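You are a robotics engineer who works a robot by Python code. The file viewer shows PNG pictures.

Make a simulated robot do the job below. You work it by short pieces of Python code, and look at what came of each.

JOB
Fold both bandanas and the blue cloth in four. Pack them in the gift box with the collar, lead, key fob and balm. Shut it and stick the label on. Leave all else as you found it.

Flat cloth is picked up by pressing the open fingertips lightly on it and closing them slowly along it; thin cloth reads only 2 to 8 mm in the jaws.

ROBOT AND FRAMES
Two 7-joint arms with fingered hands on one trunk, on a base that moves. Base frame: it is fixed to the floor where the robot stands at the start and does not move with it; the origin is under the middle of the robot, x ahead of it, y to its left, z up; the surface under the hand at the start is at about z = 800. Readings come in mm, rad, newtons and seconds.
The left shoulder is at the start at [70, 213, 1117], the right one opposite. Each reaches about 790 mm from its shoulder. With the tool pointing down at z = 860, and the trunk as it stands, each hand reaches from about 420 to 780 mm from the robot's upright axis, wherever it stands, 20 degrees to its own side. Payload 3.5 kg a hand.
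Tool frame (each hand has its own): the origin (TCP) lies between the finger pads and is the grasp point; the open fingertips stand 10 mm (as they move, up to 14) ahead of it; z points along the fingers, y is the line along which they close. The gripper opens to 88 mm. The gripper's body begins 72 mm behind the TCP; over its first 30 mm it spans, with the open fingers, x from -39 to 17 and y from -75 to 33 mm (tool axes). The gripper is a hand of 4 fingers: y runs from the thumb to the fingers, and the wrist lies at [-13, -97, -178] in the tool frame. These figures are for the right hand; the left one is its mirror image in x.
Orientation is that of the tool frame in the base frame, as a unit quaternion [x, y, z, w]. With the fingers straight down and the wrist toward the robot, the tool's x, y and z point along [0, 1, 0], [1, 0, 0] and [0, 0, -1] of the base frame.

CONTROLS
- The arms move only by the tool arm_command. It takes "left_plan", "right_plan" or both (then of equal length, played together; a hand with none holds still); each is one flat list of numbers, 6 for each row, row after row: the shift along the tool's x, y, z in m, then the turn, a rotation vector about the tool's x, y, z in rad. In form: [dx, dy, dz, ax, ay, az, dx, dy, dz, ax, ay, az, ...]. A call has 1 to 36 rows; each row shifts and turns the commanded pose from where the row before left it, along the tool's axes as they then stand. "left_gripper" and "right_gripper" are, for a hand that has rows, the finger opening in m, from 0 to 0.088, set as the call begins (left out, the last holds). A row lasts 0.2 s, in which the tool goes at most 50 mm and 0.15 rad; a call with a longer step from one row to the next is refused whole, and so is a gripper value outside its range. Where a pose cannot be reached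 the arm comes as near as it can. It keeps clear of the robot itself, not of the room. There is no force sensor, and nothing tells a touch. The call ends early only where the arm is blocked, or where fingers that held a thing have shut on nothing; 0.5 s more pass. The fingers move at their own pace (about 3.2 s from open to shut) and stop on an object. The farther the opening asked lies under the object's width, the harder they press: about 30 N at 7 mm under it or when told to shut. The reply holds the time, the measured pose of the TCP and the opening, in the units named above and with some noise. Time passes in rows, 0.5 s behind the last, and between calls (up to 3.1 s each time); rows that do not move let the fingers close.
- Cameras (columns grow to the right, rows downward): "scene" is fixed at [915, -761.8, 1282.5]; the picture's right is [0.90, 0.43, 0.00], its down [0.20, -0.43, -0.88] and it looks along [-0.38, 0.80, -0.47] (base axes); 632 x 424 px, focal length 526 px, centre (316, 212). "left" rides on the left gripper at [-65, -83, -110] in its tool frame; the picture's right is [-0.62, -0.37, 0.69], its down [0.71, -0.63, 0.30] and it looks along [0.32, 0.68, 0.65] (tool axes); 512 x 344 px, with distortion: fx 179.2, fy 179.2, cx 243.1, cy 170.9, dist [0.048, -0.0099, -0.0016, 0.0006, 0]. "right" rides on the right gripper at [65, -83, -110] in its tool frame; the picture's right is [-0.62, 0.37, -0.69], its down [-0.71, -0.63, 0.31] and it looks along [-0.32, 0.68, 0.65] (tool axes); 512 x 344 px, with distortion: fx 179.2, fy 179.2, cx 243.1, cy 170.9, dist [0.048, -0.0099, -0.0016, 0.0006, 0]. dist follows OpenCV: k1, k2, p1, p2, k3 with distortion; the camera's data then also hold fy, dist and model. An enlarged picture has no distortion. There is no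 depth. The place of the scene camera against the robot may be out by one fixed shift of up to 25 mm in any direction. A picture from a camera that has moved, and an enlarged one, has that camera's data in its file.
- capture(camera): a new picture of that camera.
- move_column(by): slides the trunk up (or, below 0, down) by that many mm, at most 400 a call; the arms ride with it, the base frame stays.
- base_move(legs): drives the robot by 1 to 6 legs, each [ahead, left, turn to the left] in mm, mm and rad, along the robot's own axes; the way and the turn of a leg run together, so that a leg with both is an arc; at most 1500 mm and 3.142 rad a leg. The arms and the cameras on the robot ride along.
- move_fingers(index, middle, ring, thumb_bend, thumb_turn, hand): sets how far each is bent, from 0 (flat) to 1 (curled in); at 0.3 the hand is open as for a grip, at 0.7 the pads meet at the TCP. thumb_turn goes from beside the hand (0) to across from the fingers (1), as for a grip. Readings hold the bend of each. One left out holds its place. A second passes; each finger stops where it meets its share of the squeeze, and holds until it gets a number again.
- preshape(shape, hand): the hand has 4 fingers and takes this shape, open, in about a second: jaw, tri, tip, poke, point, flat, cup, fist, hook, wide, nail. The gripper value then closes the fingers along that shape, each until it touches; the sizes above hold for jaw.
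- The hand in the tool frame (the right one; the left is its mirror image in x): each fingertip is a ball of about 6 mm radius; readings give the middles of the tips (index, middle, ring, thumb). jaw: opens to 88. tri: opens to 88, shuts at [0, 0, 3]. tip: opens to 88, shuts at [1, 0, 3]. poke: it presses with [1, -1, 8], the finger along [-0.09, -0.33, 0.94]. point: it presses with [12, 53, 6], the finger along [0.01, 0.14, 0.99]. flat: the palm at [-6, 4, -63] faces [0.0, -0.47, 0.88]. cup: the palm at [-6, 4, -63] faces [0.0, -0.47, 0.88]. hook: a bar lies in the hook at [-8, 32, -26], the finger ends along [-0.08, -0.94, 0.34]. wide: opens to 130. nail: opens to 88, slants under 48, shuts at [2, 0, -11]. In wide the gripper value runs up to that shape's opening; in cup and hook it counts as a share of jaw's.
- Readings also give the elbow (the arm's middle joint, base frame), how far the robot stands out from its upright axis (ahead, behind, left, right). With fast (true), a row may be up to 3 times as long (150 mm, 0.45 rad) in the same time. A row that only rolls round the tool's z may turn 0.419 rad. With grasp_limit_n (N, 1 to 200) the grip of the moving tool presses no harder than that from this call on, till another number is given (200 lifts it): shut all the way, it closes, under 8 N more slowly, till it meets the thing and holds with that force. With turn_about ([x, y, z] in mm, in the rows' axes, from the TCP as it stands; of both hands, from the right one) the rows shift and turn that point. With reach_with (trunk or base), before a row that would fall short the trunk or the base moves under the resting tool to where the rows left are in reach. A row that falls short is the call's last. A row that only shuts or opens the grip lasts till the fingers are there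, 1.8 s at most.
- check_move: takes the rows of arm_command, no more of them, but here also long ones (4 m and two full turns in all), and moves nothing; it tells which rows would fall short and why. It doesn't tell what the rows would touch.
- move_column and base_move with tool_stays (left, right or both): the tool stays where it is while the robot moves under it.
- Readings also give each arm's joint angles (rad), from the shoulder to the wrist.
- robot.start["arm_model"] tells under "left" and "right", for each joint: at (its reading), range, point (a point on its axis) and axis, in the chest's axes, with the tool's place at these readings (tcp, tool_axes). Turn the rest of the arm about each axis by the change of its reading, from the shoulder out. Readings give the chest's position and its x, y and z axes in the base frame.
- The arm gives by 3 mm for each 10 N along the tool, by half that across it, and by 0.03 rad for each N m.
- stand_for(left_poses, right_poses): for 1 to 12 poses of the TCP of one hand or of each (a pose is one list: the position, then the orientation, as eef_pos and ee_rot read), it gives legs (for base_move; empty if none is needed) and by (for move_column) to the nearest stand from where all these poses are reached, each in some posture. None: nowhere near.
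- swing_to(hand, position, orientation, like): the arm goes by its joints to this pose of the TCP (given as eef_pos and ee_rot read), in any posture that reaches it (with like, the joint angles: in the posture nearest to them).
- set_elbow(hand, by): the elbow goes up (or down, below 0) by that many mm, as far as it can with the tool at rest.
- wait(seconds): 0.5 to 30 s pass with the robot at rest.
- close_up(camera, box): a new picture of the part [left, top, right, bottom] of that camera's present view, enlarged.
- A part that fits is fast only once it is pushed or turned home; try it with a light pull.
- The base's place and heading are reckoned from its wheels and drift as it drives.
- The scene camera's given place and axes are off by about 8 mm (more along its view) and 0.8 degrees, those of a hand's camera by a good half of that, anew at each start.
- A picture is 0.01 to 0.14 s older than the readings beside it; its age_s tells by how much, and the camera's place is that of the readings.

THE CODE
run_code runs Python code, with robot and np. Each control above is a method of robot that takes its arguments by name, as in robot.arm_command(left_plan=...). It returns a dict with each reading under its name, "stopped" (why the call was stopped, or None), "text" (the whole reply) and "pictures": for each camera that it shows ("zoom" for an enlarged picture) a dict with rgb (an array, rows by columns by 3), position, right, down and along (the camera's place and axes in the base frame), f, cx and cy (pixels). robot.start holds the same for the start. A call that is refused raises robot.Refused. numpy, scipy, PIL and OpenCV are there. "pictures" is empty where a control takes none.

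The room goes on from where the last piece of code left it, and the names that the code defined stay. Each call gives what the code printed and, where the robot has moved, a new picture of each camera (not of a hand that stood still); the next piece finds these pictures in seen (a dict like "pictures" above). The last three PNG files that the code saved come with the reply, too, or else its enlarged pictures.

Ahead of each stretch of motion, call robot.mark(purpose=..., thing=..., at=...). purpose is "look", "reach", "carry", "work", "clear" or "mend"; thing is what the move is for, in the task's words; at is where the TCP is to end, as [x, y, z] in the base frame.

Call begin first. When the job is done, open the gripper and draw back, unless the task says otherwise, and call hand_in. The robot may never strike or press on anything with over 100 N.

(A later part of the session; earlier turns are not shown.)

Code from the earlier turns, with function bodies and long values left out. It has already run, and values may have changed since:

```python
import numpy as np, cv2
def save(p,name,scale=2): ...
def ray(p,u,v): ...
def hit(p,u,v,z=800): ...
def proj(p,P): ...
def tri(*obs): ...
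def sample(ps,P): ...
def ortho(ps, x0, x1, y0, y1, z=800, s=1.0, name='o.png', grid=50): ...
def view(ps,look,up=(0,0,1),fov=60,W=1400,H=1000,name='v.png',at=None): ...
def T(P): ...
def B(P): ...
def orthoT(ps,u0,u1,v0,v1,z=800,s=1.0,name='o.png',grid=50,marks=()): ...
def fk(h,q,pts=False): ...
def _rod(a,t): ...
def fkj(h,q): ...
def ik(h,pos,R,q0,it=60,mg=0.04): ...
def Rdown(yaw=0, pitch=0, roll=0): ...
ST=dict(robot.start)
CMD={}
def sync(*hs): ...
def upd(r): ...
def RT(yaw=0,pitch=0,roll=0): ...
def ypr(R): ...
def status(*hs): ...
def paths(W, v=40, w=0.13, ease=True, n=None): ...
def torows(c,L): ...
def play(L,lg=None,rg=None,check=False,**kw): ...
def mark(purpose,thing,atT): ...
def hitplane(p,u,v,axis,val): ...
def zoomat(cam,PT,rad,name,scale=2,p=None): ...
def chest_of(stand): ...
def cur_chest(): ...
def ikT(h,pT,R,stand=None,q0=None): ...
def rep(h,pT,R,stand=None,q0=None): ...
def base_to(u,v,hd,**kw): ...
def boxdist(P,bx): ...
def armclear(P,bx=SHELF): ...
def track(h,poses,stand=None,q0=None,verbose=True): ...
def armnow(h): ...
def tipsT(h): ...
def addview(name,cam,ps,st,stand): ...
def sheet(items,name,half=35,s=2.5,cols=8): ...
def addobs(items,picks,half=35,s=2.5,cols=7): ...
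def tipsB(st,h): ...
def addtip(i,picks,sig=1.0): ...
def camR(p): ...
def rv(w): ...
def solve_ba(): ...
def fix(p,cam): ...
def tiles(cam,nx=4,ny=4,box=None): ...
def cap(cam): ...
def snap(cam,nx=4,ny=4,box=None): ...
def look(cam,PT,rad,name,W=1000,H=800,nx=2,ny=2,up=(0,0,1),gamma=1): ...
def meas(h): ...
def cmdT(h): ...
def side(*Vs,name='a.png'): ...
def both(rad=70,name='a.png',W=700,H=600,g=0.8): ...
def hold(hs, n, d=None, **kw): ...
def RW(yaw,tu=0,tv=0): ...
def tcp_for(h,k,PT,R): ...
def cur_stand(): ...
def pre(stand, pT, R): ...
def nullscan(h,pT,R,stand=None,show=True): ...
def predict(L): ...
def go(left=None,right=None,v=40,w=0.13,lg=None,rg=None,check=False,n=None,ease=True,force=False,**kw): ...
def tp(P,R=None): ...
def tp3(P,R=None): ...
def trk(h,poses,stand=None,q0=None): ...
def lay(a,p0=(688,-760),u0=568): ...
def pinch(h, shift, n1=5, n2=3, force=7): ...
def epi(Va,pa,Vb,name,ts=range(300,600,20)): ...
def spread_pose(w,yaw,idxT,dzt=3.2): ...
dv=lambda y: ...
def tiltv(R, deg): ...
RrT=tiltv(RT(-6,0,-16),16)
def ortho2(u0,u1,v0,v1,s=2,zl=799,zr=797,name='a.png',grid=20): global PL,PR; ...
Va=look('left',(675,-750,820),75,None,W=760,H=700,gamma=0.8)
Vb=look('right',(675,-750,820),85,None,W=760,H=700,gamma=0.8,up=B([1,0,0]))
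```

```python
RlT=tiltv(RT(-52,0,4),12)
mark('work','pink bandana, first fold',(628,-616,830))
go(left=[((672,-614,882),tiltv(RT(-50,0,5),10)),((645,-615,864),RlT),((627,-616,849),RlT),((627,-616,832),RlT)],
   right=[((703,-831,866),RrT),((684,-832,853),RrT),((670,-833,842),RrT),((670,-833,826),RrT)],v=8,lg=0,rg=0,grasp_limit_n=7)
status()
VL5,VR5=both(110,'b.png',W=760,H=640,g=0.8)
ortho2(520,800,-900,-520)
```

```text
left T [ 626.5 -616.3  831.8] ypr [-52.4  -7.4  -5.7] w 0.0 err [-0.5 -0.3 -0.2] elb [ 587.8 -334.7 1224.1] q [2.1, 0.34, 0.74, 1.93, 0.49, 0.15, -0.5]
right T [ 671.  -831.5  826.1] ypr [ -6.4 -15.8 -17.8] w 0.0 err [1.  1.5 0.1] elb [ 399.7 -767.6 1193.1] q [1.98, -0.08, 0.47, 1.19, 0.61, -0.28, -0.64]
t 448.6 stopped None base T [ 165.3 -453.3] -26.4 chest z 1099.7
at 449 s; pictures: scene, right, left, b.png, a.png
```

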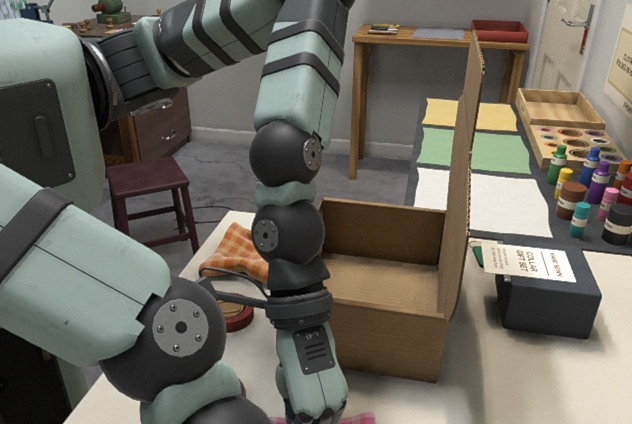

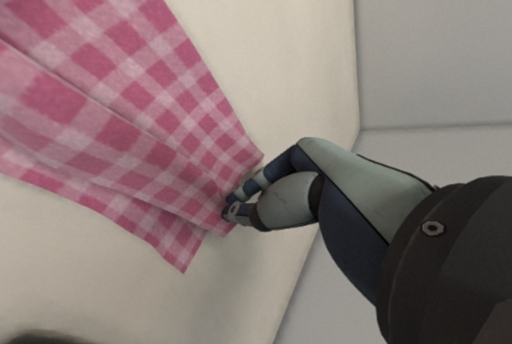

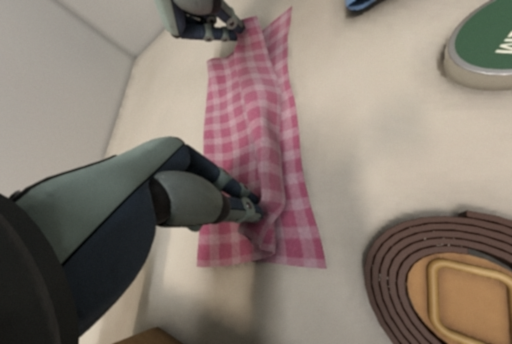

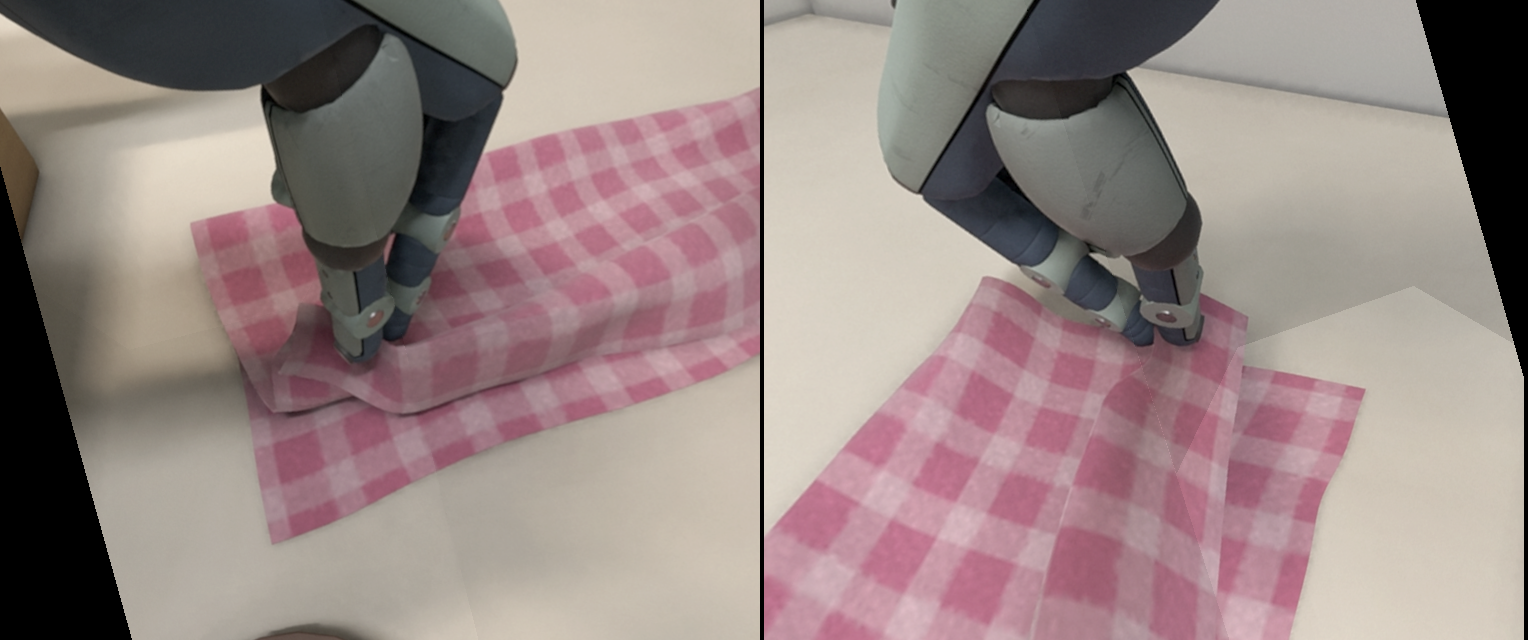

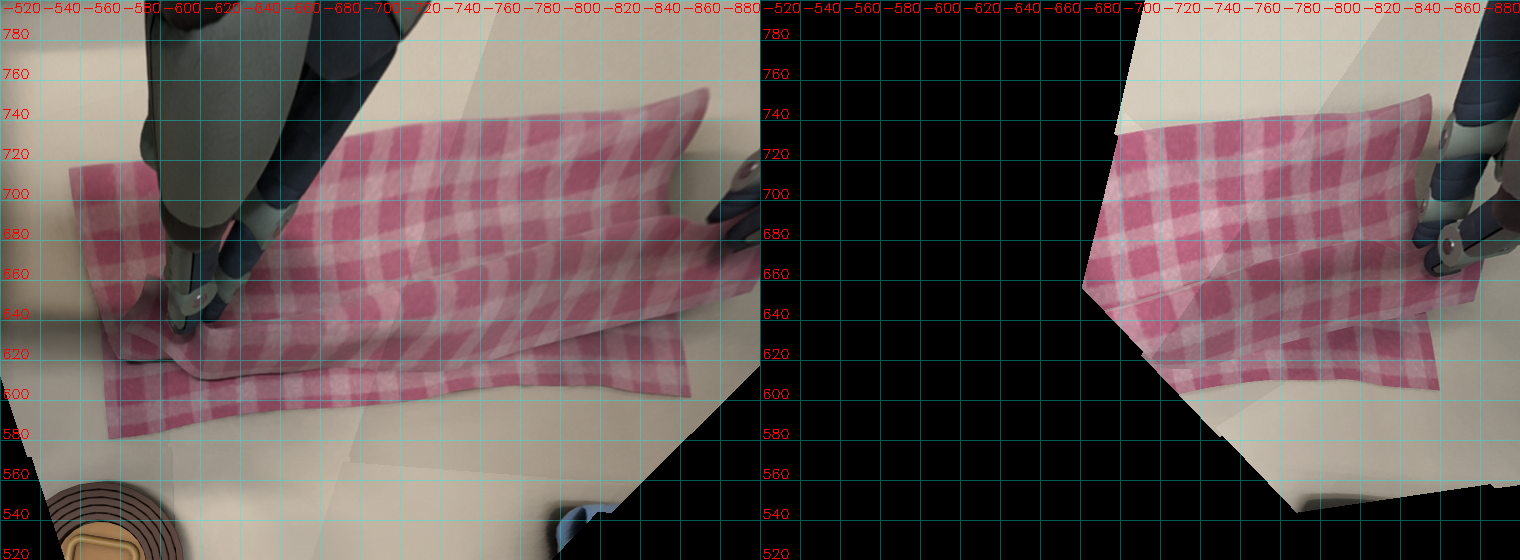

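```python
RlT2=tiltv(RT(-52,0,4),6);RrT2=tiltv(RT(-6,0,-16),8)
go(left=[((624,-616,810.5),RlT2)],right=[((667,-833,807.5),RrT2)],v=6,w=0.05,lg=0,rg=0,grasp_limit_n=7)
status();print(tipsT('left')[[0,3]],tipsT('right')[[0,3]])
VL5,VR5=both(80,'b.png',W=760,H=640,g=0.8)
ortho2(520,800,-900,-520)
```

```text
left T [ 623.2 -617.6  811.4] ypr [-52.1  -3.6  -0.9] w 0.0 err [-0.8 -1.6  0.9] elb [ 588.8 -352.5 1215.1] q [2.06, 0.29, 0.72, 1.98, 0.49, 0.33, -0.48]
right T [ 667.3 -832.4  807.2] ypr [ -6.2  -8.  -16.6] w 0.0 err [ 0.3  0.6 -0.3] elb [ 391.7 -788.4 1194. ] q [1.98, 0.0, 0.49, 1.35, 0.53, -0.03, -0.58]
t 450.1 stopped None base T [ 165.3 -453.3] -26.4 chest z 1099.7
[[ 624.8 -621.   807.2]
 [ 621.2 -611.3  807.8]] [[ 666.9 -831.8  803.7]
 [ 656.9 -833.7  806.2]]
at 450 s; pictures: scene, right, left, b.png, a.png
```

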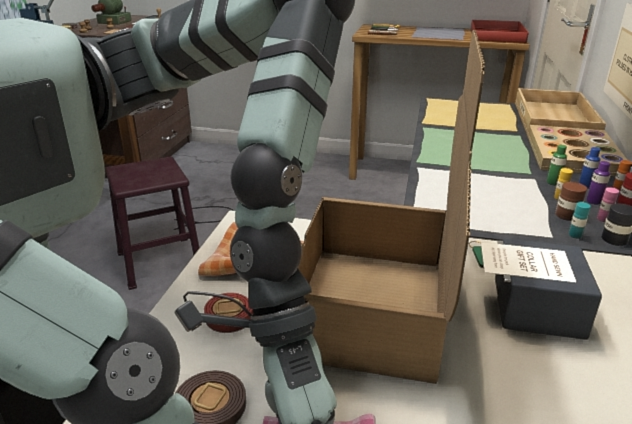

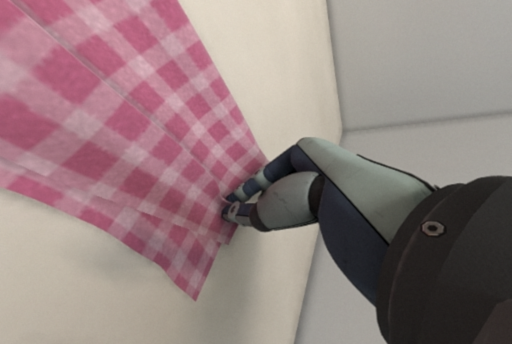

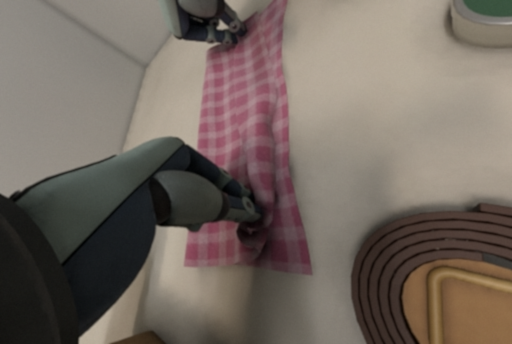

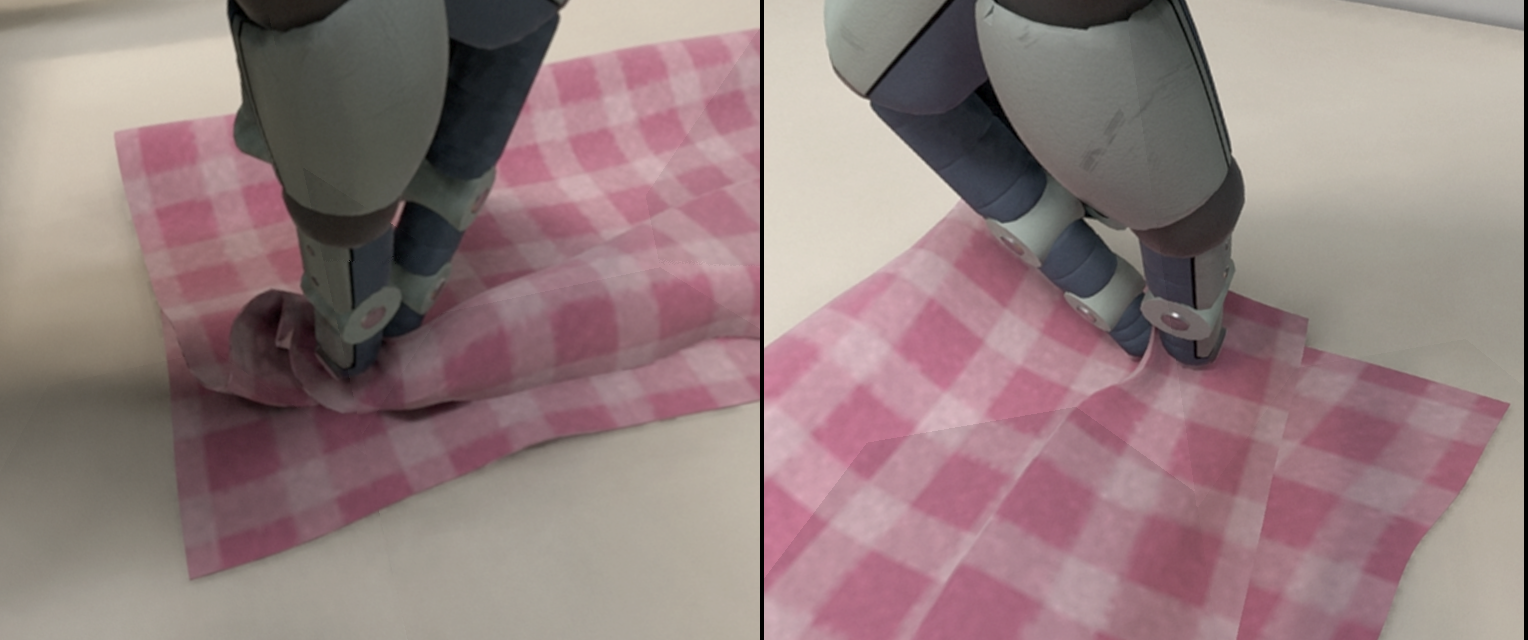

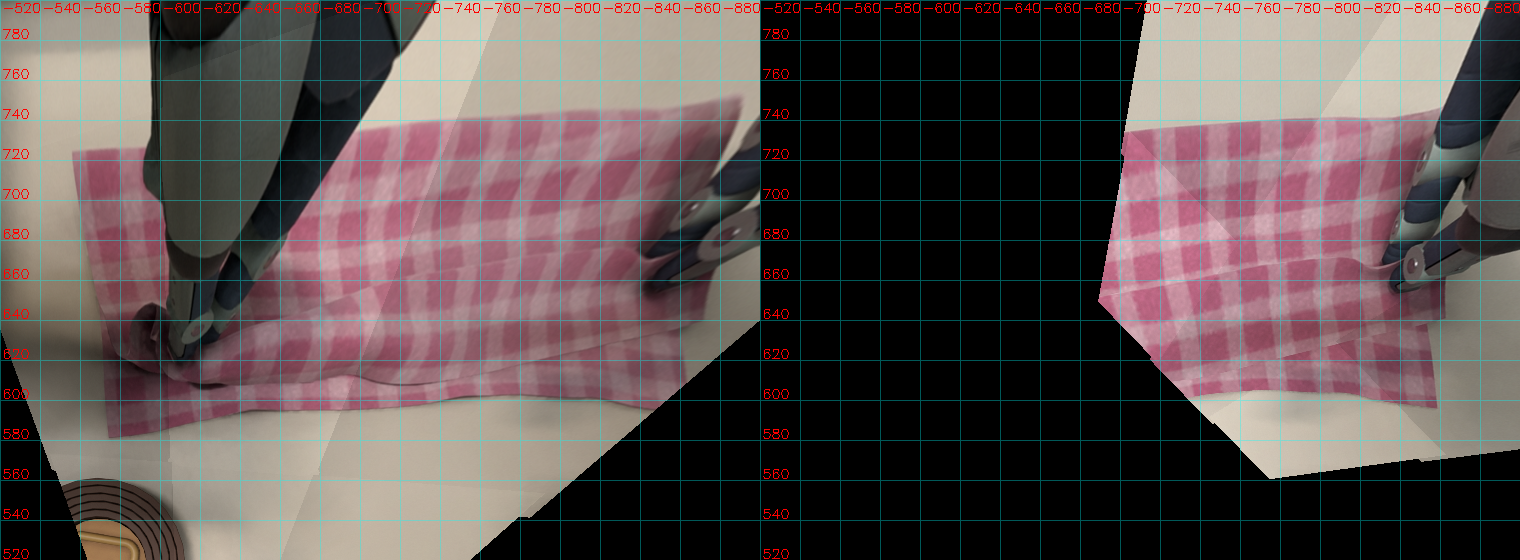

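```python
def rev_rows(h,idx,yaw,roll,W,n,p0,y0,dz=0.0):
    out=[]
    for i in range(1,n+1):
        w=min(W,5.5*i);s=min(1,i/3)
        pt=p0+(1.2-np.degrees(np.arctan2(dz,13+w))-p0)*s
        R=RT(yaw,pt,roll);y=y0+(6.5-y0)*min(1,i/2)+w/2
        out.append((B(tcp_for(h,[0,y,3.7],idx,R)),R))
    return out
mark('work','pink bandana, first fold',(657,-833,805))
Rr2=RT(-8,-5,-17)
go(left=[((624,-616,808.5),RlT2)],right=[((657,-833,807),Rr2)],v=5,n=3,lg=0,rg=0,grasp_limit_n=7)
hold(['right'],1,{'right':[0,0,-2.3]})
il=tipsT('left')[0];ir=tipsT('right')[0];print(il,ir);status()
L={'left':rev_rows('left',(625,-620,804.6),-52,0,42,8,-3.6,3.9),'right':rev_rows('right',(ir[0]-0.5,ir[1]-0.8,801.2),-8,-17,33,8,-5,1.4)}
print(predict(L))
play(L,lg=42,rg=33,grasp_limit_n=15)
status();print(tipsT('left')[[0,3]],tipsT('right')[[0,3]])
VL5,VR5=both(80,'b.png',W=760,H=640,g=0.8)
ortho2(520,800,-900,-520)
```

```text
[ 621.2 -619.2  809.3] [ 657.3 -831.3  802.1]
left T [ 623.2 -618.2  810.2] ypr [-52.1  -3.5  -0.9] w 0.0 err [-0.8 -2.2  1.7] elb [ 588.8 -352.4 1214.1] q [2.05, 0.29, 0.72, 1.97, 0.49, 0.34, -0.48]
right T [ 657.  -832.4  804.8] ypr [ -8.   -5.1 -16.8] w 0.0 err [-0.   0.6  0.1] elb [ 387.9 -792.6 1200.1] q [2.0, 0.02, 0.49, 1.45, 0.54, 0.08, -0.52]
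t 451.8 stopped None base T [ 165.3 -453.3] -26.4 chest z 1099.7
{'left': ({'shelf': np.float64(359.40969002279155), 'wing': np.float64(170.06716320515204), 'lid': np.float64(168.94659194130784)}, np.float64(0.3422375429909459)), 'right': ({'shelf': np.float64(64.26000026519003), 'wing': np.float64(272.9872085014394), 'lid': np.float64(355.12323340489877)}, np.float64(0.41168199262128957))}
left T [ 607.7 -600.2  810.2] ypr [-52.1   1.2  -0.4] w 40.0 err [-0.3 -1.9  2.5] elb [ 592.8 -334.9 1211.9] q [2.05, 0.35, 0.7, 2.12, 0.46, 0.53, -0.5]
right T [ 634.7 -826.4  804.4] ypr [ -7.9   0.9 -17. ] w 20.0 err [0.7 1.4 0.1] elb [ 375.8 -804.  1213.1] q [2.05, 0.07, 0.49, 1.66, 0.51, 0.32, -0.45]
t 453.9 stopped None base T [ 165.3 -453.3] -26.4 chest z 1099.3
[[ 624.7 -621.   807.7]
 [ 590.7 -578.4  807. ]] [[ 647.2 -828.   802.9]
 [ 627.6 -824.3  803.7]]
at 454 s; pictures: scene, right, left, b.png, a.png
```

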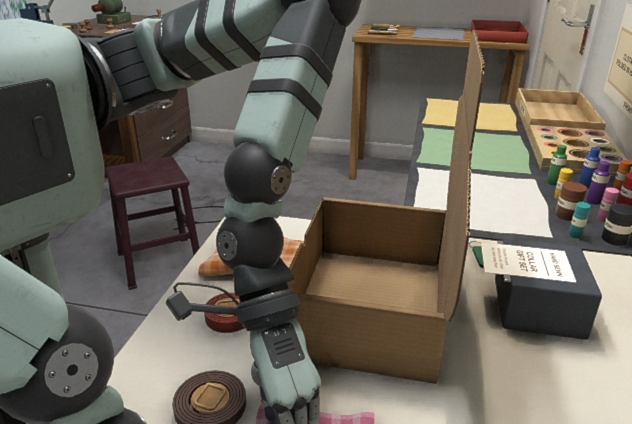

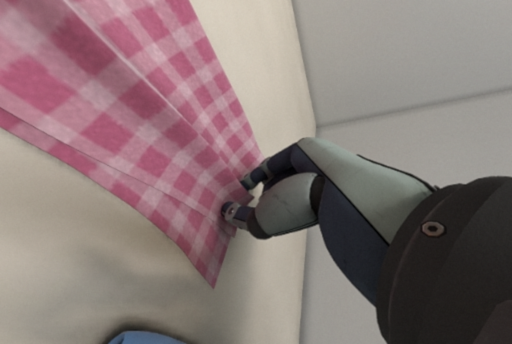

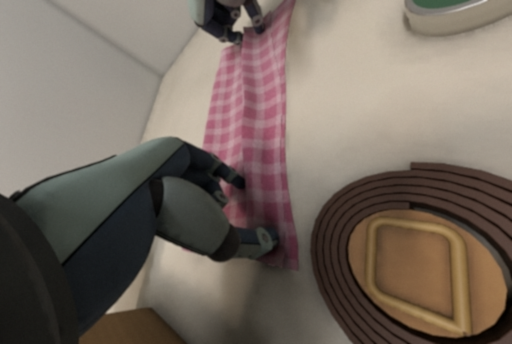

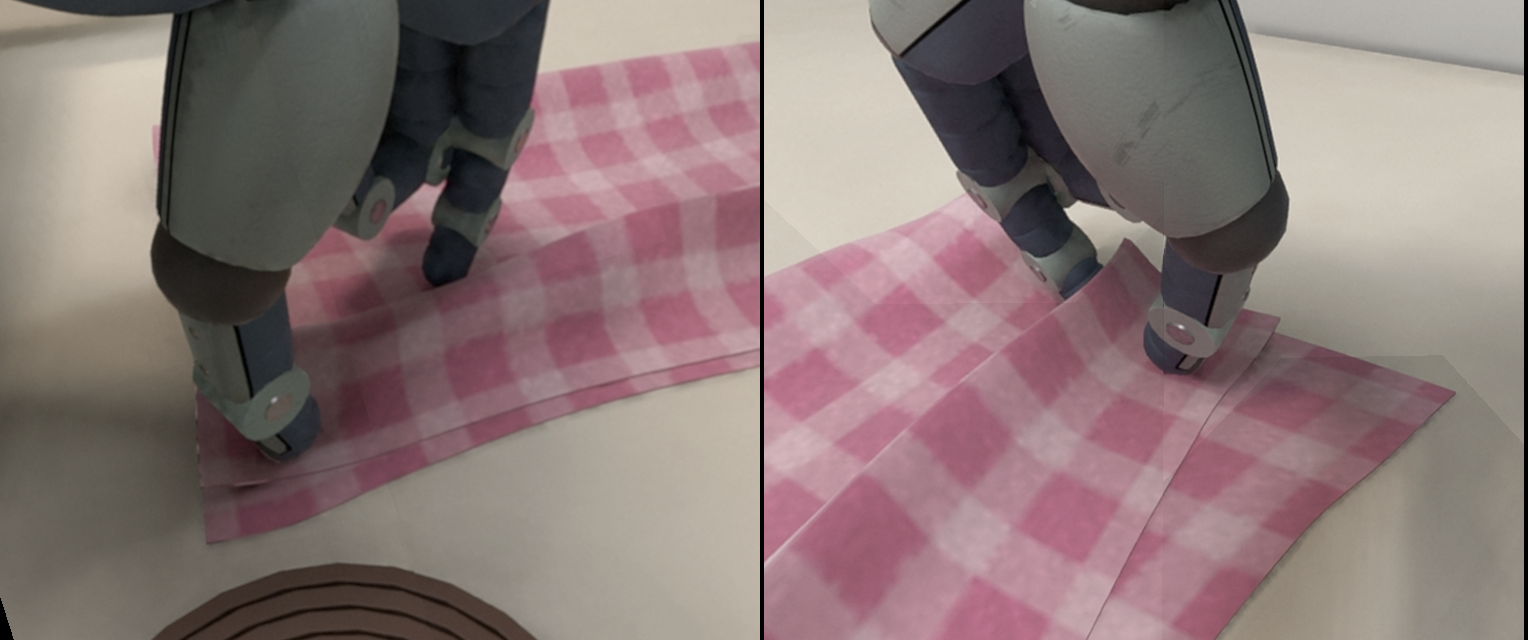

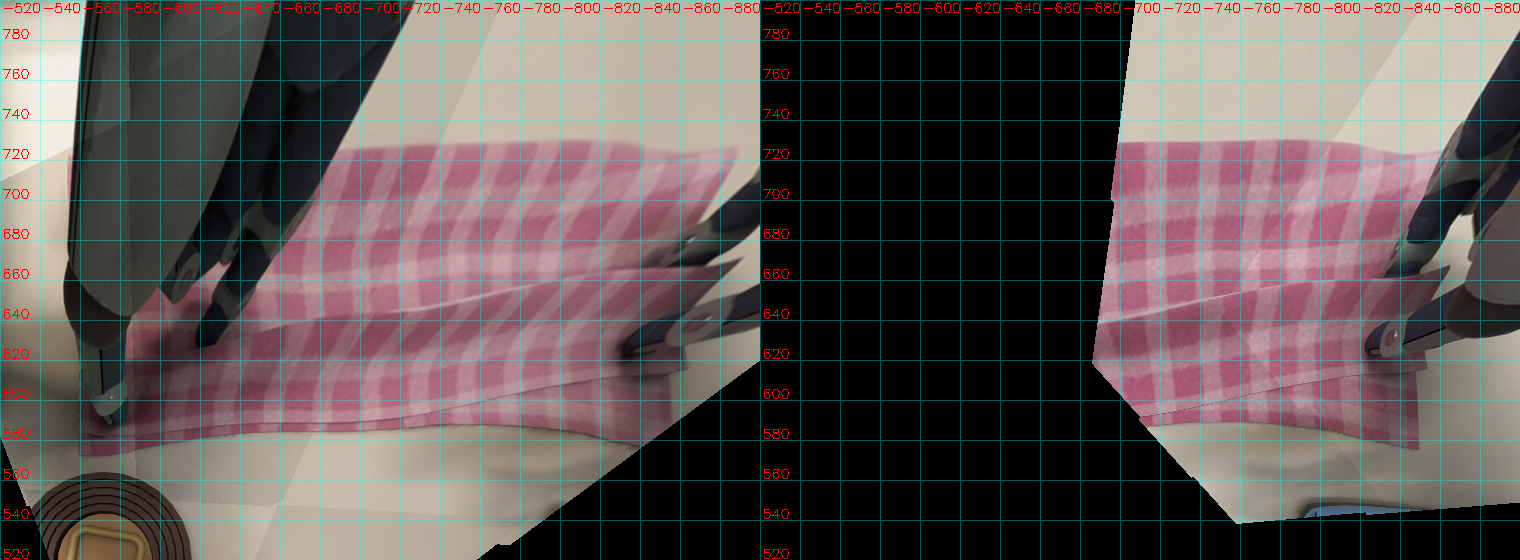

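```python
r=robot.capture(camera='right');print({k:r[k] for k in r if 'width' in k or 'right_fingertips' in k})
upd(r) if 'right_gripper_width' in r else None
status('right');print(tipsT('right')[[0,3]])
```

```text
{}
right T [ 634.7 -826.4  804.4] ypr [ -7.9   0.9 -17. ] w 20.0 err [0.7 1.4 0.1] elb [ 375.8 -804.  1213.1] q [2.05, 0.07, 0.49, 1.66, 0.51, 0.32, -0.45]
t 453.9 stopped None base T [ 165.3 -453.3] -26.4 chest z 1099.3
[[ 647.2 -828.   802.9]
 [ 627.6 -824.3  803.7]]
at 454 s; pictures: none, as the robot has not moved
```

```python
pl=T(CMD['left'][0]);prr=T(CMD['right'][0])
go(left=[(pl+[0,0,14],None)],right=[(prr+[0,0,-2],None)],n=2)
status();print(tipsT('right')[[0,3]],np.array(ST['right_fingertips'])[[0,3]])
VL5,VR5=both(70,'b.png',W=760,H=640,g=0.8)
```

```text
left T [ 607.1 -598.3  822. ] ypr [-52.1   1.2  -0.3] w 42.4 err [-0.9 -0.1  0.3] elb [ 589.6 -331.1 1220.9] q [2.09, 0.36, 0.71, 2.14, 0.48, 0.5, -0.48]
right T [ 635.  -826.   805.3] ypr [ -8.    1.2 -17.2] w 16.0 err [1.  1.9 3. ] elb [ 375.8 -804.  1213.1] q [2.05, 0.07, 0.49, 1.66, 0.51, 0.33, -0.45]
t 455.4 stopped None base T [ 165.3 -453.3] -26.4 chest z 1099.4
[[ 648.7 -828.2  803.2]
 [ 625.7 -824.7  803.9]] [[ 0.4 13.8  2.4]
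 [ 0.3 -9.5  1.2]]
at 455 s; pictures: scene, left, b.png
```

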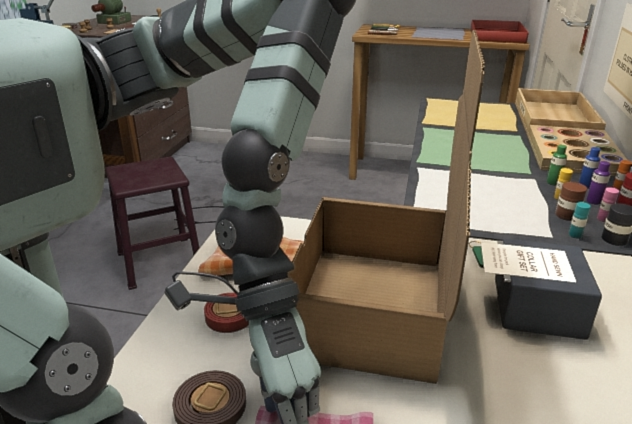

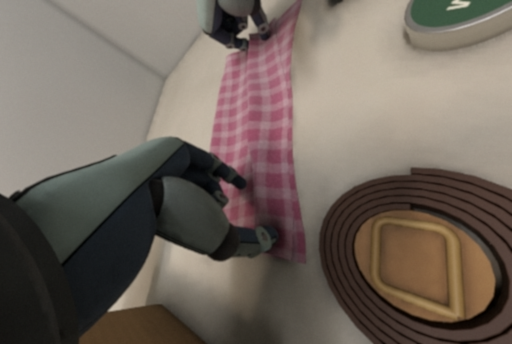

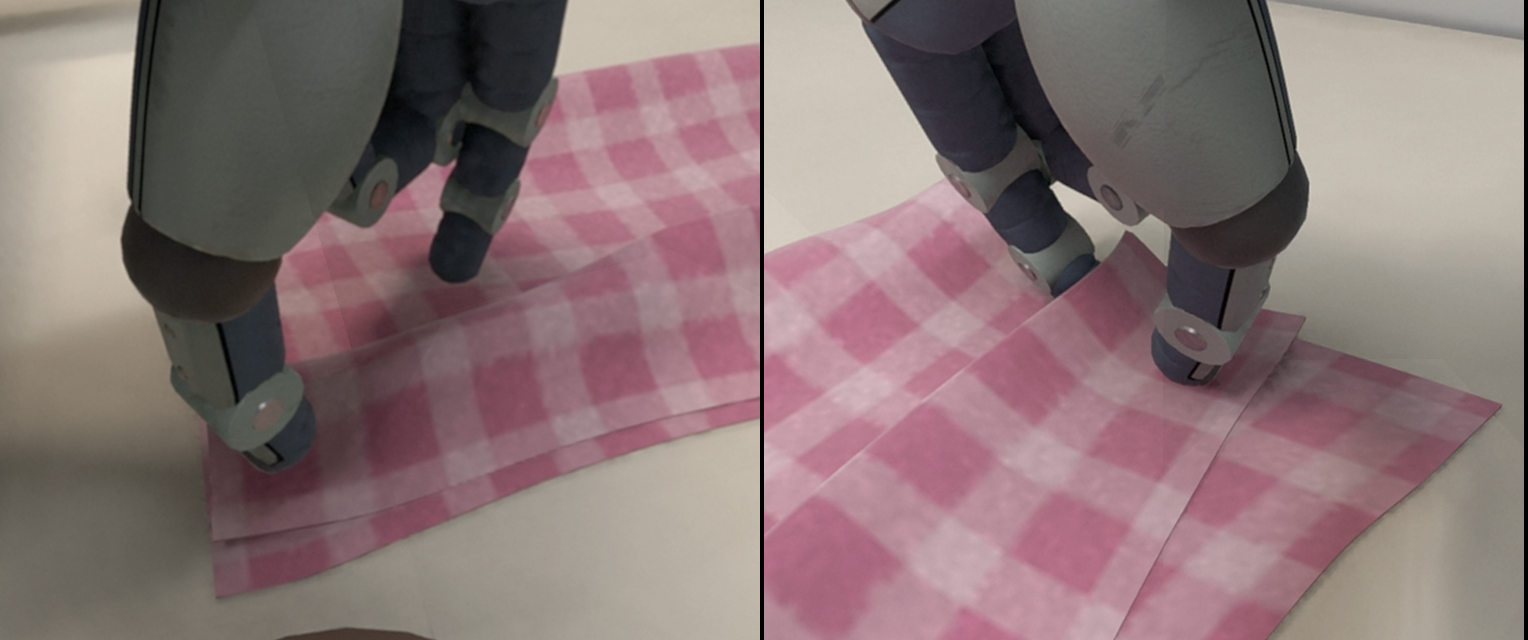

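```python
rows=[]
for i in range(1,7):
    w=min(44,16+5.5*i);R=RT(-8,-1.5,-17)
    rows.append((B(tcp_for('right',[0,6.5+w/2,3.5],(649.5,-828.5,801.8),R)),R))
L={'right':rows};print(predict(L))
play(L,rg=44,grasp_limit_n=20)
status('right');print(tipsT('right')[[0,3]],np.array(ST['right_fingertips'])[[0,3]])
VL5,VR5=both(70,'b.png',W=760,H=640,g=0.8)
ortho2(520,800,-900,-520)
```

```text
{'right': ({'shelf': np.float64(68.80129009664005), 'wing': np.float64(281.7897863850367), 'lid': np.float64(361.0788367259265)}, np.float64(0.2647891003385282))}
right T [ 623.  -822.5  806.4] ypr [ -8.1  -1.4 -17.4] w 46.4 err [1.5 1.1 0.5] elb [ 374.3 -801.6 1218.9] q [2.07, 0.07, 0.49, 1.69, 0.54, 0.29, -0.43]
t 457.1 stopped None base T [ 165.3 -453.3] -26.4 chest z 1099.4
[[ 652.6 -827.9  802.8]
 [ 593.7 -818.8  803.7]] [[ -0.3  30.1   3.1]
 [  0.6 -29.5   3.4]]
at 457 s; pictures: scene, right, b.png, a.png
```

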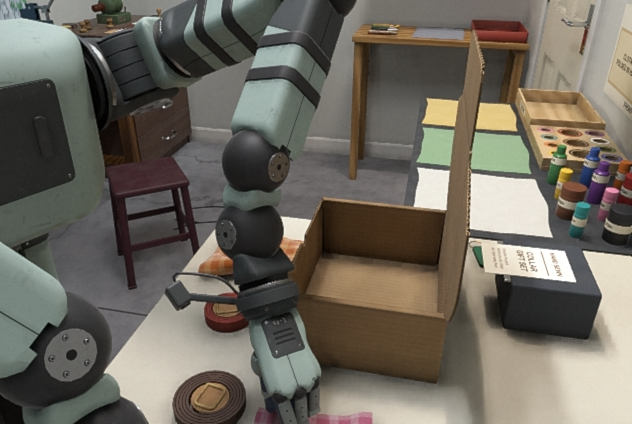

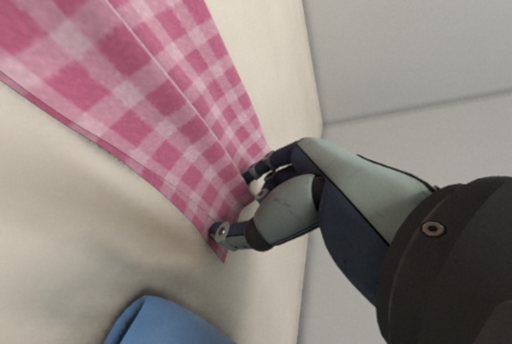

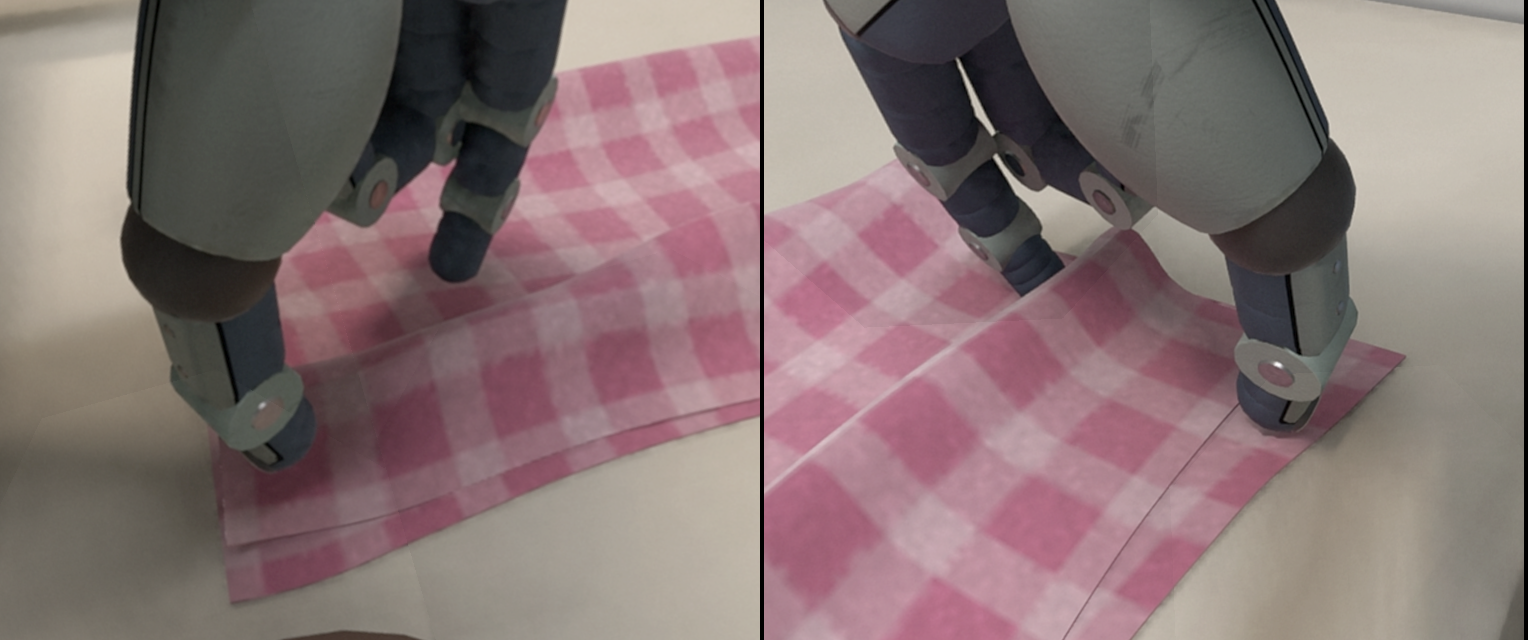

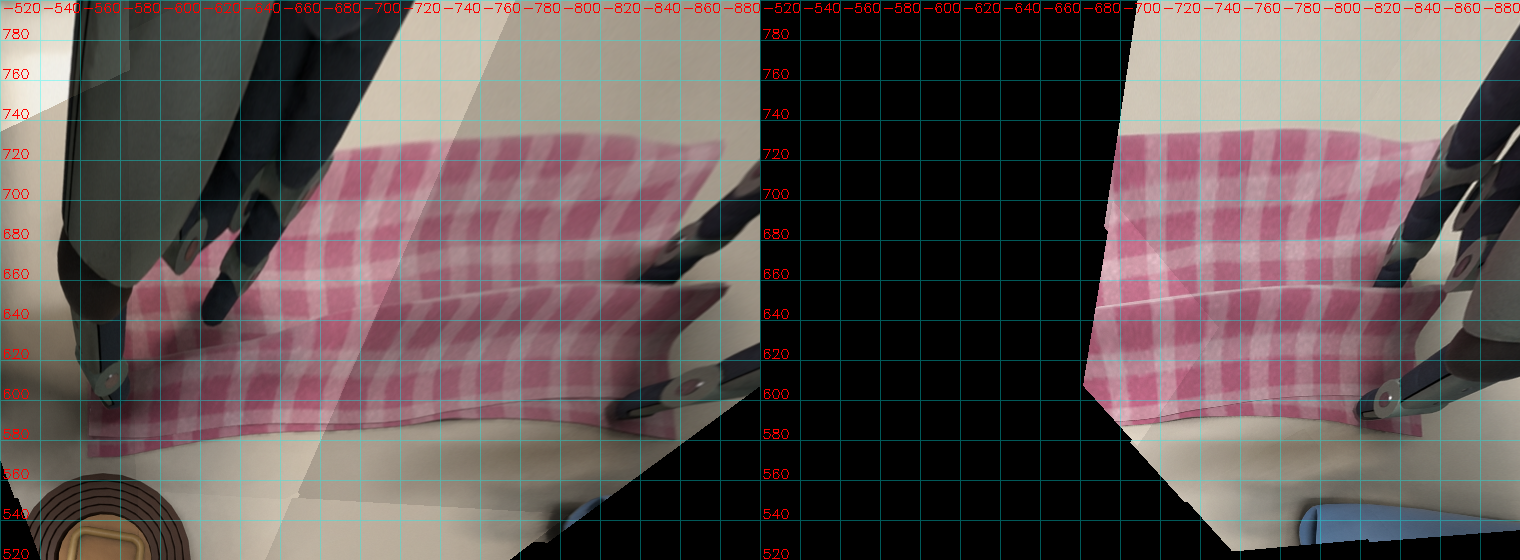

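```python
print('pink centre, left');ql=trk('left',[((657,-710,860),RT(-88,0,0)),((657,-710,806),RT(-88,0,0)),((657,-690,1060),RT(-88,0,0))])
print('box from SK');trk('left',[((665,-500,1060),RT(-88,0,0)),((668,-270,1060),RT(-88,0,0)),((668,-270,920),RT(-88,0,0)),((668,-390,815),RT(-88,0,0))],q0=ql)
print('blue right yaw -90');trk('right',[((560,-815,900),RT(-45,0,-10)),((484,-808,880),RT(-88,0,0)),((484,-808,805),RT(-88,0,0))])
print('blue right yaw 0');trk('right',[((520,-843,880),RT(0,0,-25)),((520,-843,805),RT(0,0,-25))])
print('blue left yaw 0');trk('left',[((520,-843,880),RT(-5,0,-8)),((520,-843,805),RT(-5,0,-8))])
print('blue left yaw -90');trk('left',[((484,-808,880),RT(-88,0,0)),((484,-808,805),RT(-88,0,0))])
print(robot.start['arm_model']['right'].keys() if isinstance(robot.start['arm_model']['right'],dict) else robot.start['arm_model']['right'])
print([j['range'] for j in robot.start['arm_model']['right']['joints']] if 'joints' in robot.start['arm_model']['right'] else robot.start['arm_model']['right'])
```

```text
pink centre, left
   l [ 657 -710  860] [-88.  -0.   0.] OK q 2.00 0.19 0.75 1.48 0.21 -0.26 -1.12 elb [ 586. -382. 1202.] j5 [ 648. -565. 1089.] {'shelf': 345, 'wing': 103, 'lid': 136} cam [ 589. -629.  970.]
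   l [ 657 -710  806] [-88.  -0.   0.] OK q 1.88 0.16 0.72 1.42 0.16 -0.20 -1.16 elb [ 593. -393. 1166.] j5 [ 651. -566. 1037.] {'shelf': 346, 'wing': 103, 'lid': 133} cam [ 589. -629.  916.]
   l [ 657 -690 1060] [-88.  -0.   0.] OK q 2.39 0.26 0.84 1.45 0.37 -0.65 -1.01 elb [ 537. -338. 1298.] j5 [ 627. -541. 1270.] {'shelf': 342, 'wing': 100, 'lid': 134} cam [ 589. -609. 1170.]
box from SK
   l [ 665 -500 1060] [-88.  -0.   0.] OK q 2.73 0.75 0.59 1.87 0.47 -0.69 -1.28 elb [ 508. -173. 1297.] j5 [ 628. -360. 1274.] {'shelf': 370, 'wing': 131, 'lid': 87} cam [ 597. -419. 1170.]
   l [ 668 -270 1060] [-88.  -0.   0.] NO 22/22 q 2.93 1.23 0.63 1.64 1.43 -0.84 -2.21 elb [ 485.  -69. 1205.] j5 [ 655. -186. 1292.] {'shelf': 519, 'wing': 115, 'lid': 65} cam [ 600. -189. 1170.]
   l [ 668 -270  920] [-88.  -0.   0.] NO 19/0 q 2.91 1.63 0.55 1.85 1.43 -0.48 -2.28 elb [ 474.  -38. 1090.] j5 [ 651. -153. 1162.] {'shelf': 540, 'wing': 78, 'lid': 68} cam [ 600. -189. 1030.]
   l [ 668 -390  815] [-88.  -0.   0.] OK q 2.30 1.18 0.42 1.98 0.44 -0.30 -1.88 elb [ 539. -100. 1160.] j5 [ 656. -257. 1052.] {'shelf': 540, 'wing': 84, 'lid': 84} cam [ 600. -309.  925.]
blue right yaw -90
   r [ 560 -815  900] [-45.  -0. -10.] OK q 2.32 0.08 0.68 1.90 1.02 0.05 0.32 elb [ 341. -783. 1284.] j5 [ 484. -697. 1136.] {'shelf': 79, 'wing': 287, 'lid': 353} cam [ 560. -698.  997.]
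   r [ 484 -808  880] [-88.  -0.   0.] OK q 2.27 0.06 0.76 2.05 1.27 -0.14 1.21 elb [ 351. -780. 1273.] j5 [ 457. -666. 1113.] {'shelf': 124, 'wing': 304, 'lid': 352} cam [ 546. -723.  990.]
   r [ 484 -808  805] [-88.  -0.   0.] OK q 2.06 -0.00 0.68 1.98 1.22 0.01 1.29 elb [ 387. -778. 1218.] j5 [ 467. -668. 1041.] {'shelf': 99, 'wing': 309, 'lid': 351} cam [ 546. -723.  915.]
blue right yaw 0
   r [ 520 -843  880] [  0.  -0. -25.] OK q 2.43 0.25 0.40 2.22 0.53 0.50 -0.57 elb [ 295. -824. 1300.] j5 [ 408. -767. 1116.] {'shelf': 62, 'wing': 296, 'lid': 371} cam [ 437. -738.  952.]
   r [ 520 -843  805] [  0.  -0. -25.] OK q 2.18 0.21 0.36 2.14 0.47 0.68 -0.58 elb [ 340. -834. 1243.] j5 [ 419. -773. 1043.] {'shelf': 35, 'wing': 378, 'lid': 442} cam [ 437. -738.  877.]
blue left yaw 0
   l [ 520 -843  880] [-5. -0. -8.] NO 48/48 q 1.75 -0.36 1.43 1.18 1.43 0.42 0.35 elb [ 500. -526. 1142.] j5 [ 440. -741. 1123.] {'shelf': 106, 'wing': 204, 'lid': 185} cam [ 433. -885.  998.]
   l [ 520 -843  805] [-5. -0. -8.] NO 48/5 q 0.85 -0.36 1.99 1.16 0.02 1.67 -1.56 elb [ 453. -501.  933.] j5 [ 439. -722.  963.] {'shelf': 94, 'wing': 259, 'lid': 264} cam [ 433. -885.  923.]
blue left yaw -90
   l [ 484 -808  880] [-88.  -0.   0.] OK q 2.07 -0.17 0.99 1.58 0.42 -0.04 -0.76 elb [ 524. -473. 1222.] j5 [ 490. -666. 1114.] {'shelf': 150, 'wing': 199, 'lid': 178} cam [ 416. -727.  990.]
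   l [ 484 -808  805] [-88.  -0.   0.] OK q 1.90 -0.22 0.89 1.51 0.34 0.07 -0.82 elb [ 530. -491. 1172.] j5 [ 496. -670. 1043.] {'shelf': 153, 'wing': 244, 'lid': 232} cam [ 416. -727.  915.]
dict_keys(['at', 'range', 'point', 'axis', 'slides', 'tcp', 'tool_axes'])
{'at': [2.62899, 1.10636, 0.7765, 2.13052, 1.11422, 0.06248, -0.63268], 'range': [[-1.15192, 2.96706], [-0.40143, 2.56563], [-2.56563, 2.56563], [0.03491, 2.51327], [-1.46608, 1.46608], [-2.00713, 2.00713], [-3.00197, 3.00197]], 'point': [[66.8, -144.0, 0.5], [66.8, -211.5, 0.6], [86.2, -290.6, 35.3], [158.2, -466.1, 122.1], [326.4, -319.0, 125.9], [367.3, -316.2, 66.3], [400.7, -316.1, 22.6]], 'axis': [[0.0, -1.0, 0.0013], [0.8729, -0.0006, -0.4879], [0.2186, -0.8936, 0.3922], [-0.3006, 0.3207, 0.8982], [-0.6781, 0.5904, -0.4377], [-0.4695, -0.8062, -0.3601], [0.6067, 0.0017, -0.7949]], 'slides': [False, False, False, False, False, False, False], 'tcp': [465.3, -303.3, -110.9], 'tool_axes': [[-0.0007, 1.0, 0.0016], [1.0, 0.0007, 0.0062], [0.0062, 0.0017, -1.0]]}
at 457 s; pictures: none, as the robot has not moved
```

```python
mark('reach','pink bandana, middle for the second fold',(657,-710,850))
prr=T(CMD['right'][0]);pl=T(CMD['left'][0])
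Wl=[(pl+[4,-6,22],RT(-54,1,0)),((635,-655,858),RT(-72,0,0)),((657,-710,850),RT(-88,0,0))]
Wr=[(prr+[-3,1,32],RT(-11,-1,-17)),((560,-815,880),RT(-48,0,-10)),((486,-808,860),RT(-88,0,0))]
go(left=Wl,right=Wr,check=True)
L=paths({'left':Wl,'right':Wr},v=25)
print(min(np.linalg.norm((a[0]+a[1]@np.array([-65,-83,-110.]))-(b[0]+b[1]@np.array([65,-83,-110.]))) for a,b in zip(L['left'],L['right'])),len(L['left']))
```

```text
left {'shelf': 345, 'wing': 105, 'lid': 137} ik miss 0
right {'shelf': 80, 'wing': 285, 'lid': 343} ik miss 0
13 rows: every row is in reach
94.03206464033698 13
at 457 s; pictures: scene
```

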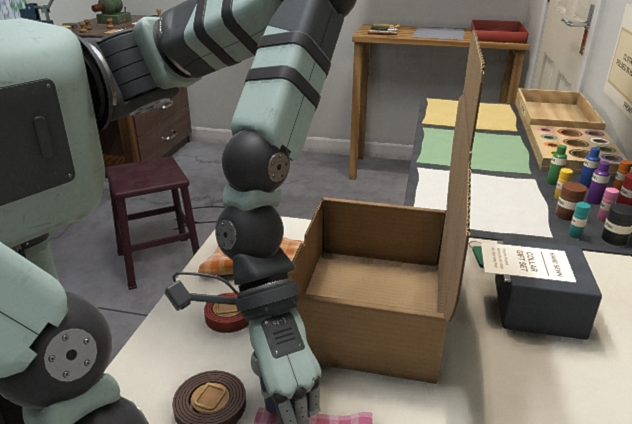

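```python
go(left=Wl,right=Wr,v=25,lg=52,rg=60)
status()
PL=snap('left',3,3);PR=snap('right',3,3)
orthoT(PL,540,780,-900,-520,z=799,s=3,name='a.png',grid=20);orthoT(PR,390,600,-940,-720,z=799,s=4,name='b.png',grid=20);
```

```text
left T [ 656.7 -711.   849.2] ypr [-87.7  -0.1  -0.1] w 50.4 err [-0.3 -1.  -0.8] elb [ 585.3 -385.5 1199.1] q [1.99, 0.18, 0.74, 1.49, 0.2, -0.23, -1.11]
right T [ 486.2 -807.5  859.7] ypr [-87.8   0.    0.1] w 60.8 err [ 0.2  0.5 -0.3] elb [ 360.3 -760.4 1271. ] q [2.27, -0.02, 0.68, 2.05, 1.16, -0.13, 1.26]
t 460.8 stopped None base T [ 165.3 -453.3] -26.4 chest z 1099.2
at 461 s; pictures: scene, right, left, a.png, b.png
```

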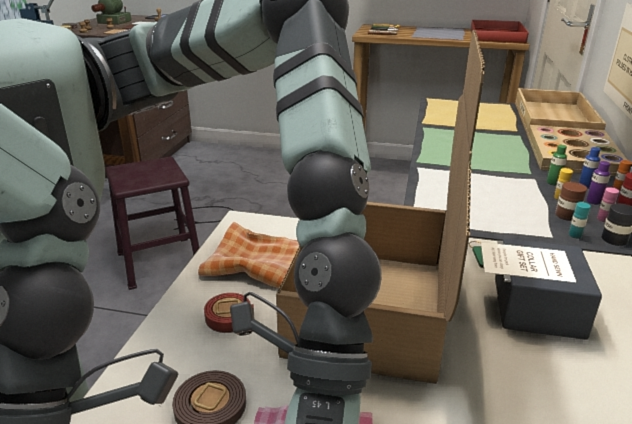

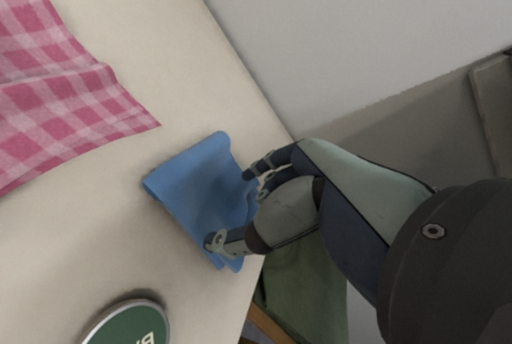

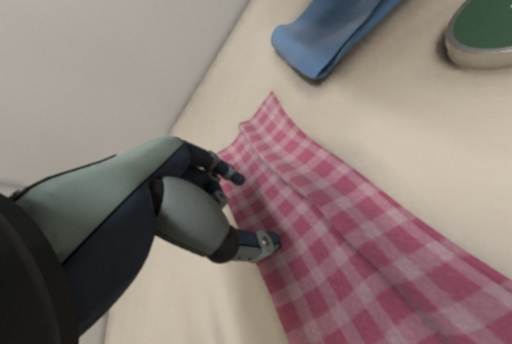

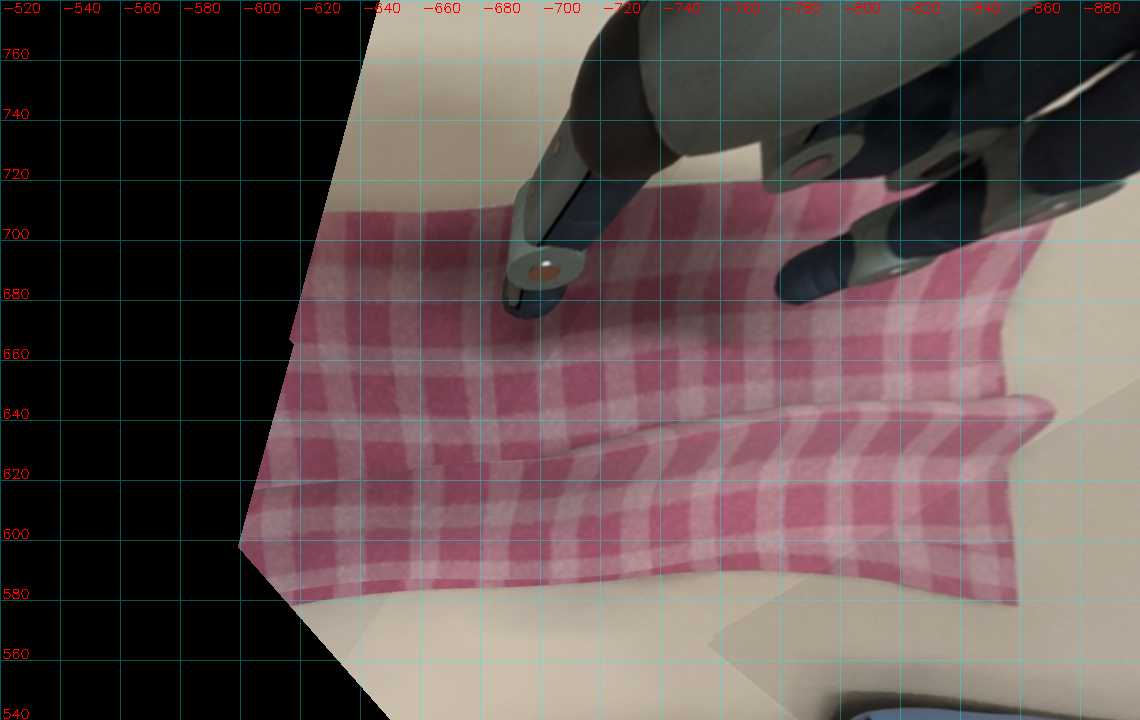

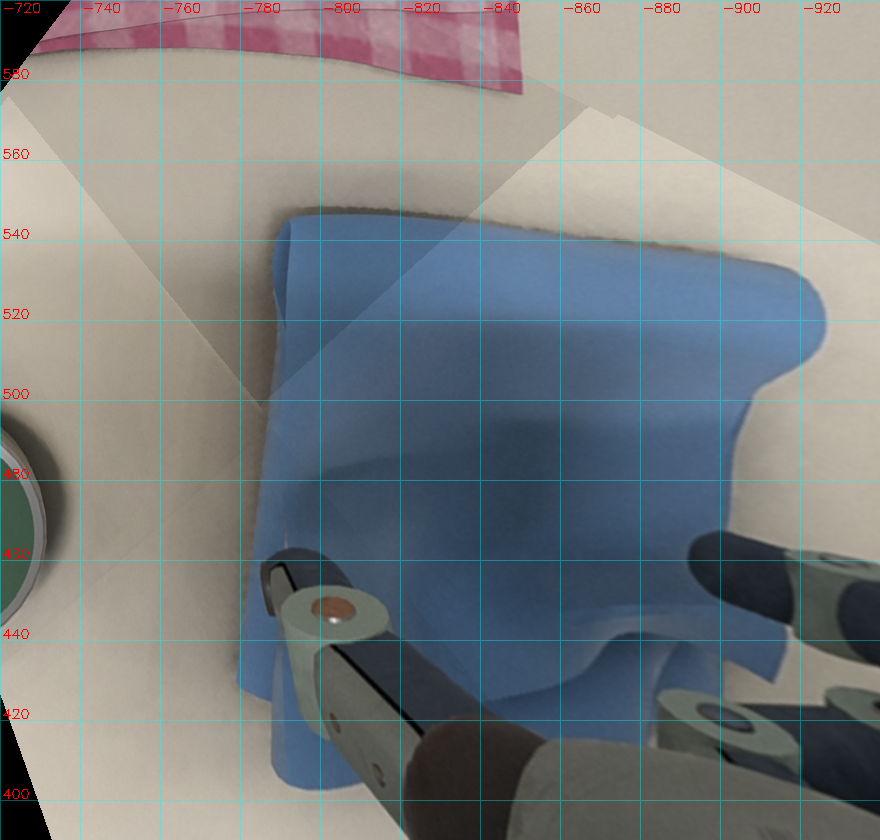

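```python
print(tipsT('left')[[0,3]])
Rl=RT(-87,1.0,0);pl=np.array([654,-709.5,806.])
mark('work','pink bandana, second fold',pl)
go(left=[(pl,Rl)],v=12,lg=54)
status('left');print(tipsT('left')[[0,3]],np.array(ST['left_fingertips'])[[0,3]])
Va=look('left',pl,80,None,W=760,H=640,gamma=0.8);Vb=look('right',(645,-760,800),110,None,W=760,H=640,gamma=0.8)
side(Va,Vb,name='b.png')
```

```text
[[ 658.3 -743.3  846.3]
 [ 654.6 -677.2  847.3]]
left T [ 653.4 -710.7  807.9] ypr [-87.2   0.7   0. ] w 52.8 err [-0.6 -1.2  1.9] elb [ 593.7 -389.4 1170. ] q [1.88, 0.18, 0.73, 1.47, 0.17, -0.15, -1.16]
t 462.1 stopped None base T [ 165.3 -453.3] -26.4 chest z 1100.0
[[ 655.3 -743.1  805.4]
 [ 652.7 -676.6  805.1]] [[  0.3  32.4   2.9]
 [  0.9 -34.2   2.4]]
at 462 s; pictures: scene, left, b.png
```

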